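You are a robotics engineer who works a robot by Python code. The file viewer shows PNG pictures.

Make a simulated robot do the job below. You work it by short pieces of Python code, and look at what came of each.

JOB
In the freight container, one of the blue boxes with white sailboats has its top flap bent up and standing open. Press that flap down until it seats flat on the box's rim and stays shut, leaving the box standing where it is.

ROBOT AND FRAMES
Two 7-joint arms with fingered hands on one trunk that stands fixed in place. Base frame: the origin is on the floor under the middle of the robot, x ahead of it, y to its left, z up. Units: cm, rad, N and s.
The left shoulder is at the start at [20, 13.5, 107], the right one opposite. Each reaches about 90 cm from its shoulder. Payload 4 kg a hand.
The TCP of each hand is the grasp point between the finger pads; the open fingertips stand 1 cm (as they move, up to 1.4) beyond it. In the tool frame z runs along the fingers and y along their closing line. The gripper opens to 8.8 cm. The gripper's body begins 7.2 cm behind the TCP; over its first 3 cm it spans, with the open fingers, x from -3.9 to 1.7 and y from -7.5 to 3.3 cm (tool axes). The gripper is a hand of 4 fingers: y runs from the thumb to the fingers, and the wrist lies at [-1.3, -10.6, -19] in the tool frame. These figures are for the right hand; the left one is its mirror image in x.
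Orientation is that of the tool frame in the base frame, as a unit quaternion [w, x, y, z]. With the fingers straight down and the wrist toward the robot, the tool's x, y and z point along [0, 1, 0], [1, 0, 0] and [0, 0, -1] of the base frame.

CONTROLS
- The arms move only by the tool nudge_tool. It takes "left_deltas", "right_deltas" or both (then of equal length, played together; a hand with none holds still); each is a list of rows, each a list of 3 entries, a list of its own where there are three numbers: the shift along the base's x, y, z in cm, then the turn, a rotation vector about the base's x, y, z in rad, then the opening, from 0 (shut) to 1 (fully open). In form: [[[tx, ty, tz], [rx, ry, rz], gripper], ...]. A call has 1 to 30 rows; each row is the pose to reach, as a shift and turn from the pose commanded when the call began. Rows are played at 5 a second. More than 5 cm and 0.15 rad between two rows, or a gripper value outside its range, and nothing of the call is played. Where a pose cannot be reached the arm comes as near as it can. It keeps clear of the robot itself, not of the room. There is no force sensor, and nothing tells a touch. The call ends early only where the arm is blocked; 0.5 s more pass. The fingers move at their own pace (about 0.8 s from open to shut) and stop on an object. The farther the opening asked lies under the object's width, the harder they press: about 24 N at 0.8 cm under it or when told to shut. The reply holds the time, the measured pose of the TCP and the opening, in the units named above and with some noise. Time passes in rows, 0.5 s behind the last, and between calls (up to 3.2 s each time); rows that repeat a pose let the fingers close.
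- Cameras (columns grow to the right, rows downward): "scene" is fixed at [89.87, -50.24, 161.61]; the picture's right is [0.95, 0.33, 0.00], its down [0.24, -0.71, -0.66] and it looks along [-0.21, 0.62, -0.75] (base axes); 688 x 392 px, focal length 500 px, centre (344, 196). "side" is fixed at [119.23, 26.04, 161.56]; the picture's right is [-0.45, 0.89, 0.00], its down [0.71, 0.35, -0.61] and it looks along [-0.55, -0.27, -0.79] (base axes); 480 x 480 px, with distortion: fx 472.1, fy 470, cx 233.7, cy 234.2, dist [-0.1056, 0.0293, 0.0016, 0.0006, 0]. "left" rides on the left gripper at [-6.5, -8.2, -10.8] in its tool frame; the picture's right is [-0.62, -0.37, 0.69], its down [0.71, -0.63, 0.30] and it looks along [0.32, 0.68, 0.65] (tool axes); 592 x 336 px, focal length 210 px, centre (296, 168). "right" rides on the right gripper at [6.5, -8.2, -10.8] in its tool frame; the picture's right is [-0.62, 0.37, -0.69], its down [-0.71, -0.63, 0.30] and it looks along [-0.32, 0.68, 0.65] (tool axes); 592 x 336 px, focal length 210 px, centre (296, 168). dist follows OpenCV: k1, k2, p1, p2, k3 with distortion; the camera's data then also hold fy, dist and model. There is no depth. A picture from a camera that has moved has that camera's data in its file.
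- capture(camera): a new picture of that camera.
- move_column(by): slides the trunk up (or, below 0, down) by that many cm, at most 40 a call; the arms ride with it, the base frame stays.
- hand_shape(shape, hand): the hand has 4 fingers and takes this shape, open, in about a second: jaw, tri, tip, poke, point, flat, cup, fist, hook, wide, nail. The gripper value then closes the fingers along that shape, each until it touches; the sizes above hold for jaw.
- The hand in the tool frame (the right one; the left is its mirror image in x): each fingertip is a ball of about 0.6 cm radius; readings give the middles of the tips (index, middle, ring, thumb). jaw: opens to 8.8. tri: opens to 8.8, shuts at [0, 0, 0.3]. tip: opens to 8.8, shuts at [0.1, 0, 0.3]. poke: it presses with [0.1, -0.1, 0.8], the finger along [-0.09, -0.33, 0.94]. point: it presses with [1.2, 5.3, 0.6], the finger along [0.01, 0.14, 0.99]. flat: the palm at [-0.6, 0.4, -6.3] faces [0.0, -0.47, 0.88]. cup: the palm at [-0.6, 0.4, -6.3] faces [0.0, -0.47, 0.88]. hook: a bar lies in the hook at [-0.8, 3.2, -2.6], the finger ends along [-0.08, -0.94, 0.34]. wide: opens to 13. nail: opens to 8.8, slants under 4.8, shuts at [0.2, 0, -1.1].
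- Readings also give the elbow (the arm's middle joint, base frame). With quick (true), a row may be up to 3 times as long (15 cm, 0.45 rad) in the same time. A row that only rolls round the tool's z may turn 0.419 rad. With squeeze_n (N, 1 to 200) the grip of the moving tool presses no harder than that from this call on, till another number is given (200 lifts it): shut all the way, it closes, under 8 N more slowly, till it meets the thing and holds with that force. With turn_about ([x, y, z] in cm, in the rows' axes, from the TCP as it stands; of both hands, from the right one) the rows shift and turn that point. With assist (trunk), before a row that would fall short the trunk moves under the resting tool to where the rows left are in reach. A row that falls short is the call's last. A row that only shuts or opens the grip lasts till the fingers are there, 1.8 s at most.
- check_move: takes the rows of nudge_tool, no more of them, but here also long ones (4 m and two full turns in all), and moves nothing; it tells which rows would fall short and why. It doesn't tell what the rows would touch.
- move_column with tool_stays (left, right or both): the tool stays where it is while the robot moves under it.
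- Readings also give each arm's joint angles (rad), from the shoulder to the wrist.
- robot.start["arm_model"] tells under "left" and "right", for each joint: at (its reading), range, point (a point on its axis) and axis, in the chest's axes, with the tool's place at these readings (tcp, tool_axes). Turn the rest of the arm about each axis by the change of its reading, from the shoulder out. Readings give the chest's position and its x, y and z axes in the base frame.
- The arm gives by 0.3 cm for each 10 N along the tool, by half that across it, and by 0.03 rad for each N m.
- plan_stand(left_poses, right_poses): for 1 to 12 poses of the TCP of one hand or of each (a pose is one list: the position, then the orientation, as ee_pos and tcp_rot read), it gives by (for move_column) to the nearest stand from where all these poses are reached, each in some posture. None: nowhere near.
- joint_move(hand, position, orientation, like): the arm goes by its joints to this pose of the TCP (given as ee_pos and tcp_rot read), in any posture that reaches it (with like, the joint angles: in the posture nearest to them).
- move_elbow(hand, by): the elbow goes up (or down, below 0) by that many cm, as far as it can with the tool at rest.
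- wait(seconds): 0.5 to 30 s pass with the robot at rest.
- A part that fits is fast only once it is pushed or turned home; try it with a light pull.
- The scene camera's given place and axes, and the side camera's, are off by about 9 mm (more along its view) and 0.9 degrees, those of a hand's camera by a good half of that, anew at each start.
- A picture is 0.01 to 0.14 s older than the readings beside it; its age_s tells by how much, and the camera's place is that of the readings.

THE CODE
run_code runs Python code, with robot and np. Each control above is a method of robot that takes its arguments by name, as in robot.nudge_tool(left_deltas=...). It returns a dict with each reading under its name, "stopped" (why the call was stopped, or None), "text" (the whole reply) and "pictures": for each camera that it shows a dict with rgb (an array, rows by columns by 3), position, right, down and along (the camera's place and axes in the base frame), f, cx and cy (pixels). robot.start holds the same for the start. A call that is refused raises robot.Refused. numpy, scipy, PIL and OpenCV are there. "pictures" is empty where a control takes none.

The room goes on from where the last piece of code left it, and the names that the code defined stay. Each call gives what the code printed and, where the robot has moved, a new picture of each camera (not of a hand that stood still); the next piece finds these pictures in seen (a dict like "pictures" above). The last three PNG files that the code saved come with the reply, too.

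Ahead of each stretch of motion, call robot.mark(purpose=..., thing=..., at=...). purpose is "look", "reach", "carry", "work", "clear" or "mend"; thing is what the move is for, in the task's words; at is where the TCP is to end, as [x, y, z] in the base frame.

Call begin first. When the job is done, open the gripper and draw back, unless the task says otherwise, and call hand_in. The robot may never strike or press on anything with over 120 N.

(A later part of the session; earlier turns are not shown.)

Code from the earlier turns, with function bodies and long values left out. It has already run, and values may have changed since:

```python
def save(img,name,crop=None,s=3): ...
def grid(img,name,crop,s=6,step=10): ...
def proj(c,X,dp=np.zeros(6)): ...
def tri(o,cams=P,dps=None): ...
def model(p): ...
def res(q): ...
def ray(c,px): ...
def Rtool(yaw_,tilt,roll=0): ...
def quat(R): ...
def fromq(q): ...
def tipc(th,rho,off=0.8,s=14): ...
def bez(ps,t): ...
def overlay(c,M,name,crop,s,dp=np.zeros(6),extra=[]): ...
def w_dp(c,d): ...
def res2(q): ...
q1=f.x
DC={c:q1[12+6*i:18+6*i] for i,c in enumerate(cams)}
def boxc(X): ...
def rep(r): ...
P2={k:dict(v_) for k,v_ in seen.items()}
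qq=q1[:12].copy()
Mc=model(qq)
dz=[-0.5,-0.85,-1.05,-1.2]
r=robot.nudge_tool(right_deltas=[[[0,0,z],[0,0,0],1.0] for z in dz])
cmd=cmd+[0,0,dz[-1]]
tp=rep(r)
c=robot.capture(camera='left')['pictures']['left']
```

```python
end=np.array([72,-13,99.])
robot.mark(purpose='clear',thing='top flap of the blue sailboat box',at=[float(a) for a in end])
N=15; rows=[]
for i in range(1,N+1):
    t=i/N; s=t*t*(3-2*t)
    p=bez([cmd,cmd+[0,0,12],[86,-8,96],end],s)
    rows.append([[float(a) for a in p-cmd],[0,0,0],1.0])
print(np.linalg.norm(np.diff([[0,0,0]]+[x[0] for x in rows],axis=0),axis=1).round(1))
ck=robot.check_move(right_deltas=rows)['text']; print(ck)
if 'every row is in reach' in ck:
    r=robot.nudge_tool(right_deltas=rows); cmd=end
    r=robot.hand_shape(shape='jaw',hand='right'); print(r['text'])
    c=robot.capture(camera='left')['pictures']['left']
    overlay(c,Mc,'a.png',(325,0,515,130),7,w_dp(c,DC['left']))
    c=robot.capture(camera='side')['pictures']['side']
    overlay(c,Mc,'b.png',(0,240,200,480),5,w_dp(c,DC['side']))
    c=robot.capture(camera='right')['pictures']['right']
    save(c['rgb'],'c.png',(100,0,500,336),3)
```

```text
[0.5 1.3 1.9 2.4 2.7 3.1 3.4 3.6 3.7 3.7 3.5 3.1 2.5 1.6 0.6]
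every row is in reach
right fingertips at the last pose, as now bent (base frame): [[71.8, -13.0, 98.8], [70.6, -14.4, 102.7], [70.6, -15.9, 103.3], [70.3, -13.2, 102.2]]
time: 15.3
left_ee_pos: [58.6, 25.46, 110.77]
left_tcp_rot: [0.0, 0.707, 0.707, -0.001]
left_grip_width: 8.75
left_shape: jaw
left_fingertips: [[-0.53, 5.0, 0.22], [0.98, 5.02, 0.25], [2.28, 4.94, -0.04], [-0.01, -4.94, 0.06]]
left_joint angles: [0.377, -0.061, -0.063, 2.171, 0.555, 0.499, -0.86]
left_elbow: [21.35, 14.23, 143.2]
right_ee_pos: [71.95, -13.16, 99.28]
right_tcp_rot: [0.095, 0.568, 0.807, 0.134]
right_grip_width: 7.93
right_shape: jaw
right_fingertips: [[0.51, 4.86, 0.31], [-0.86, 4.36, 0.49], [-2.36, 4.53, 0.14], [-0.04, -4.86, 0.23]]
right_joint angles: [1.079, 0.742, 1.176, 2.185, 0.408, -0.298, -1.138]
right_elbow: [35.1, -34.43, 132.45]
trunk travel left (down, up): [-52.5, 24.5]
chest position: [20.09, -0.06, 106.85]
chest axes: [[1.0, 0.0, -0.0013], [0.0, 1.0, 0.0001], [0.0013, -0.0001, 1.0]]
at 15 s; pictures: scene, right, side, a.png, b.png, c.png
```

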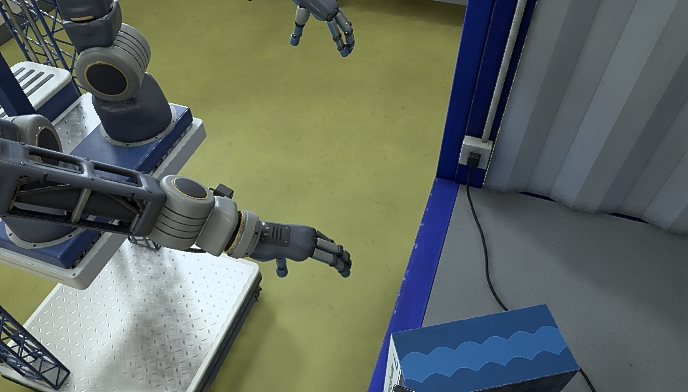

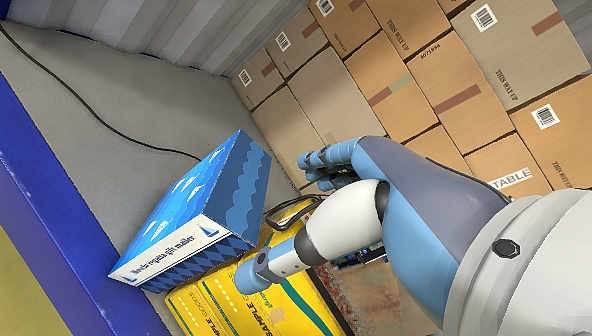

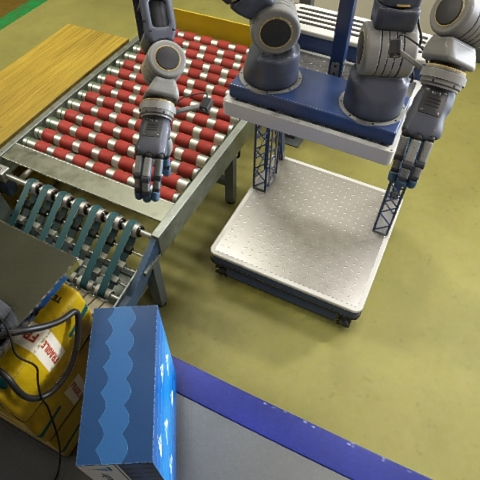

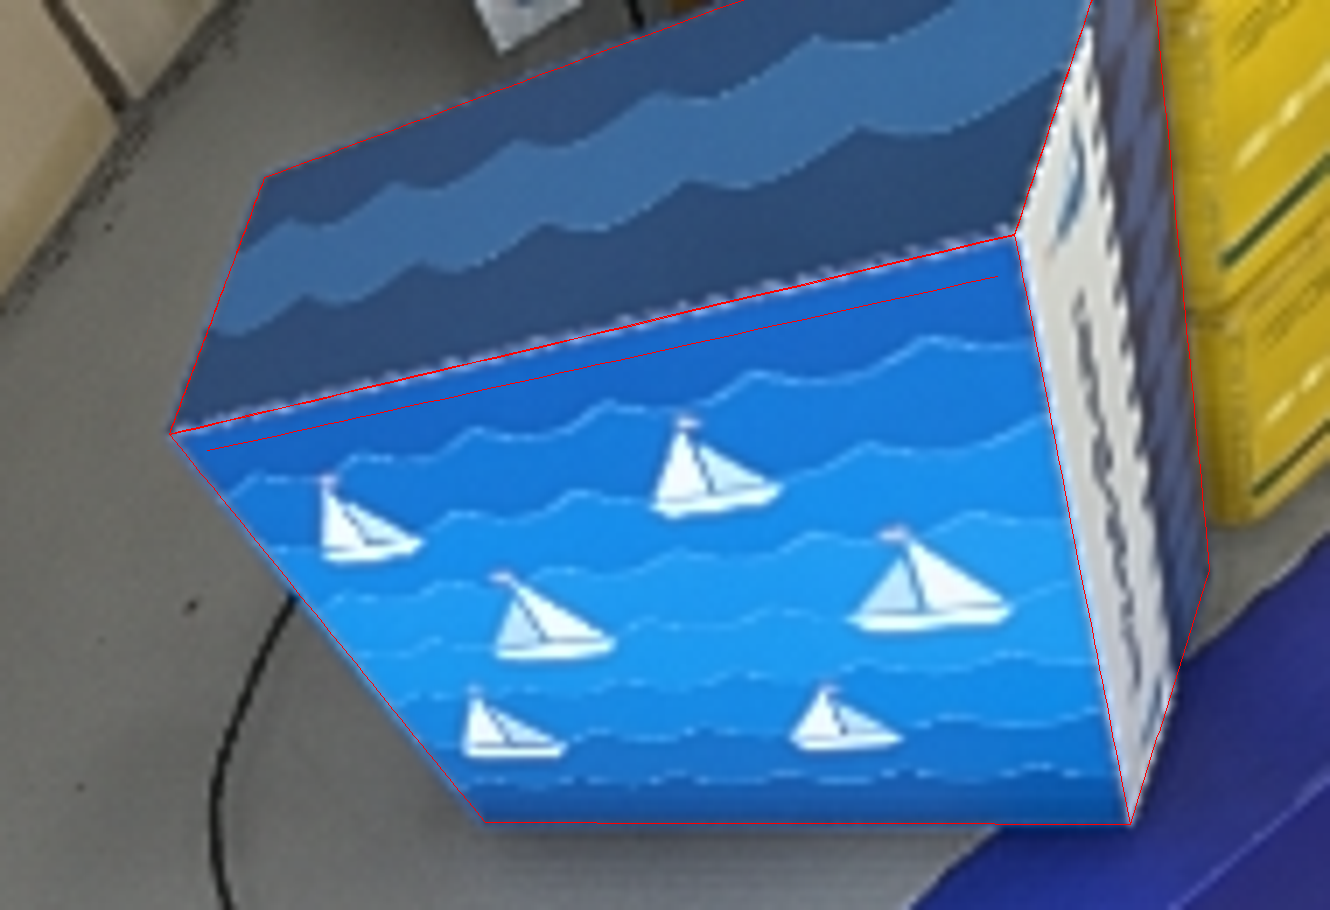

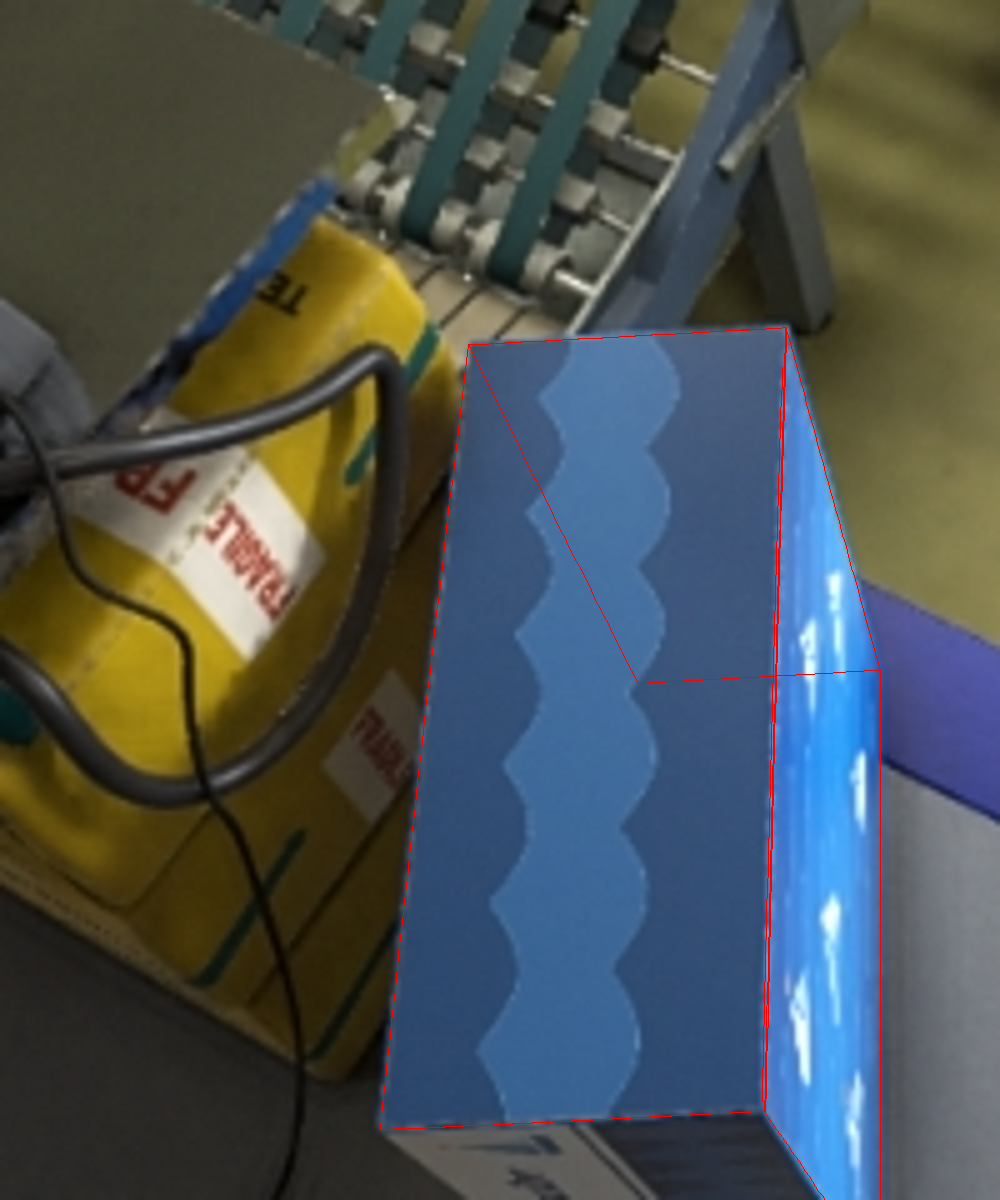

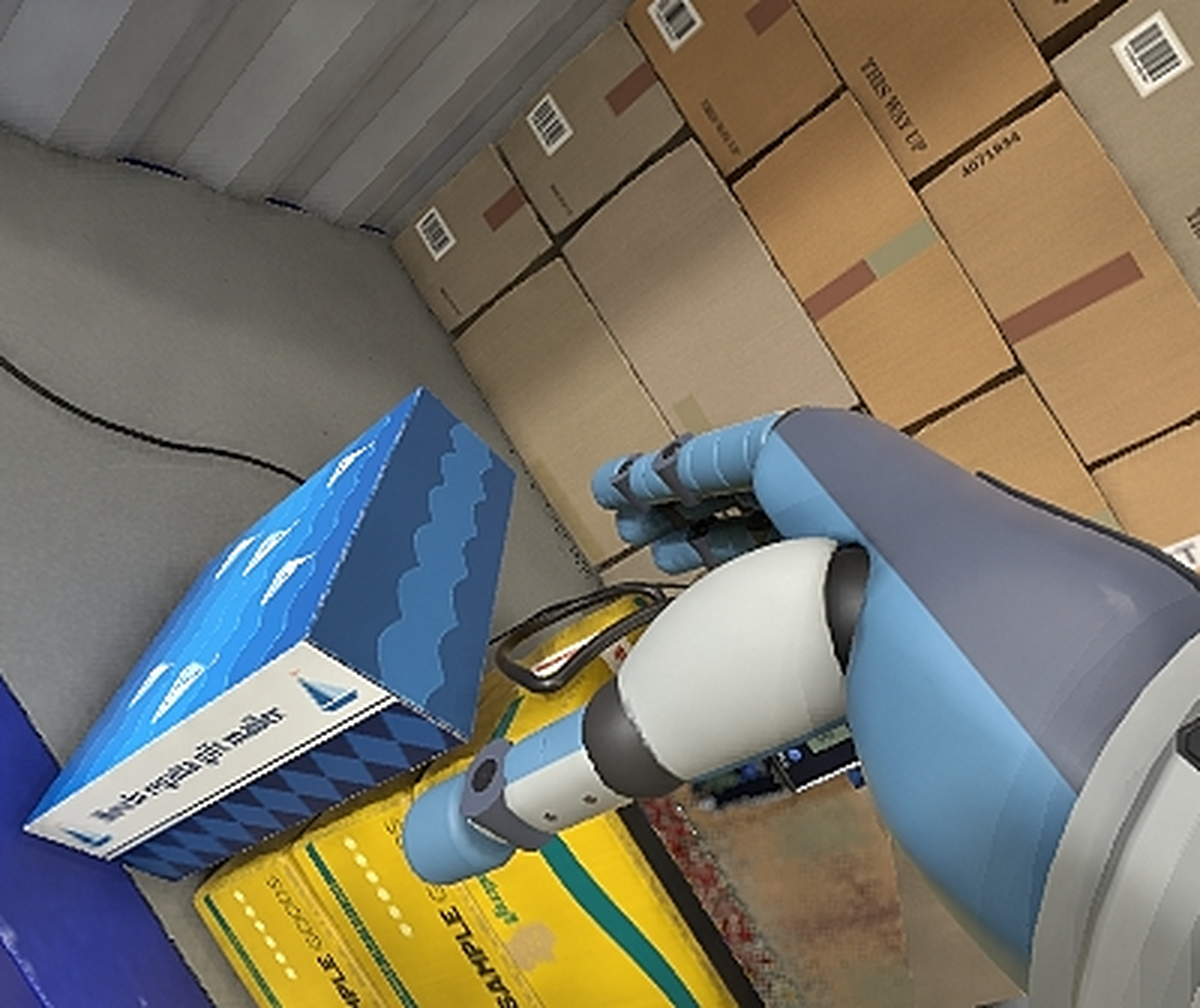

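Request:
hand_in()

```text
Handed in.
```

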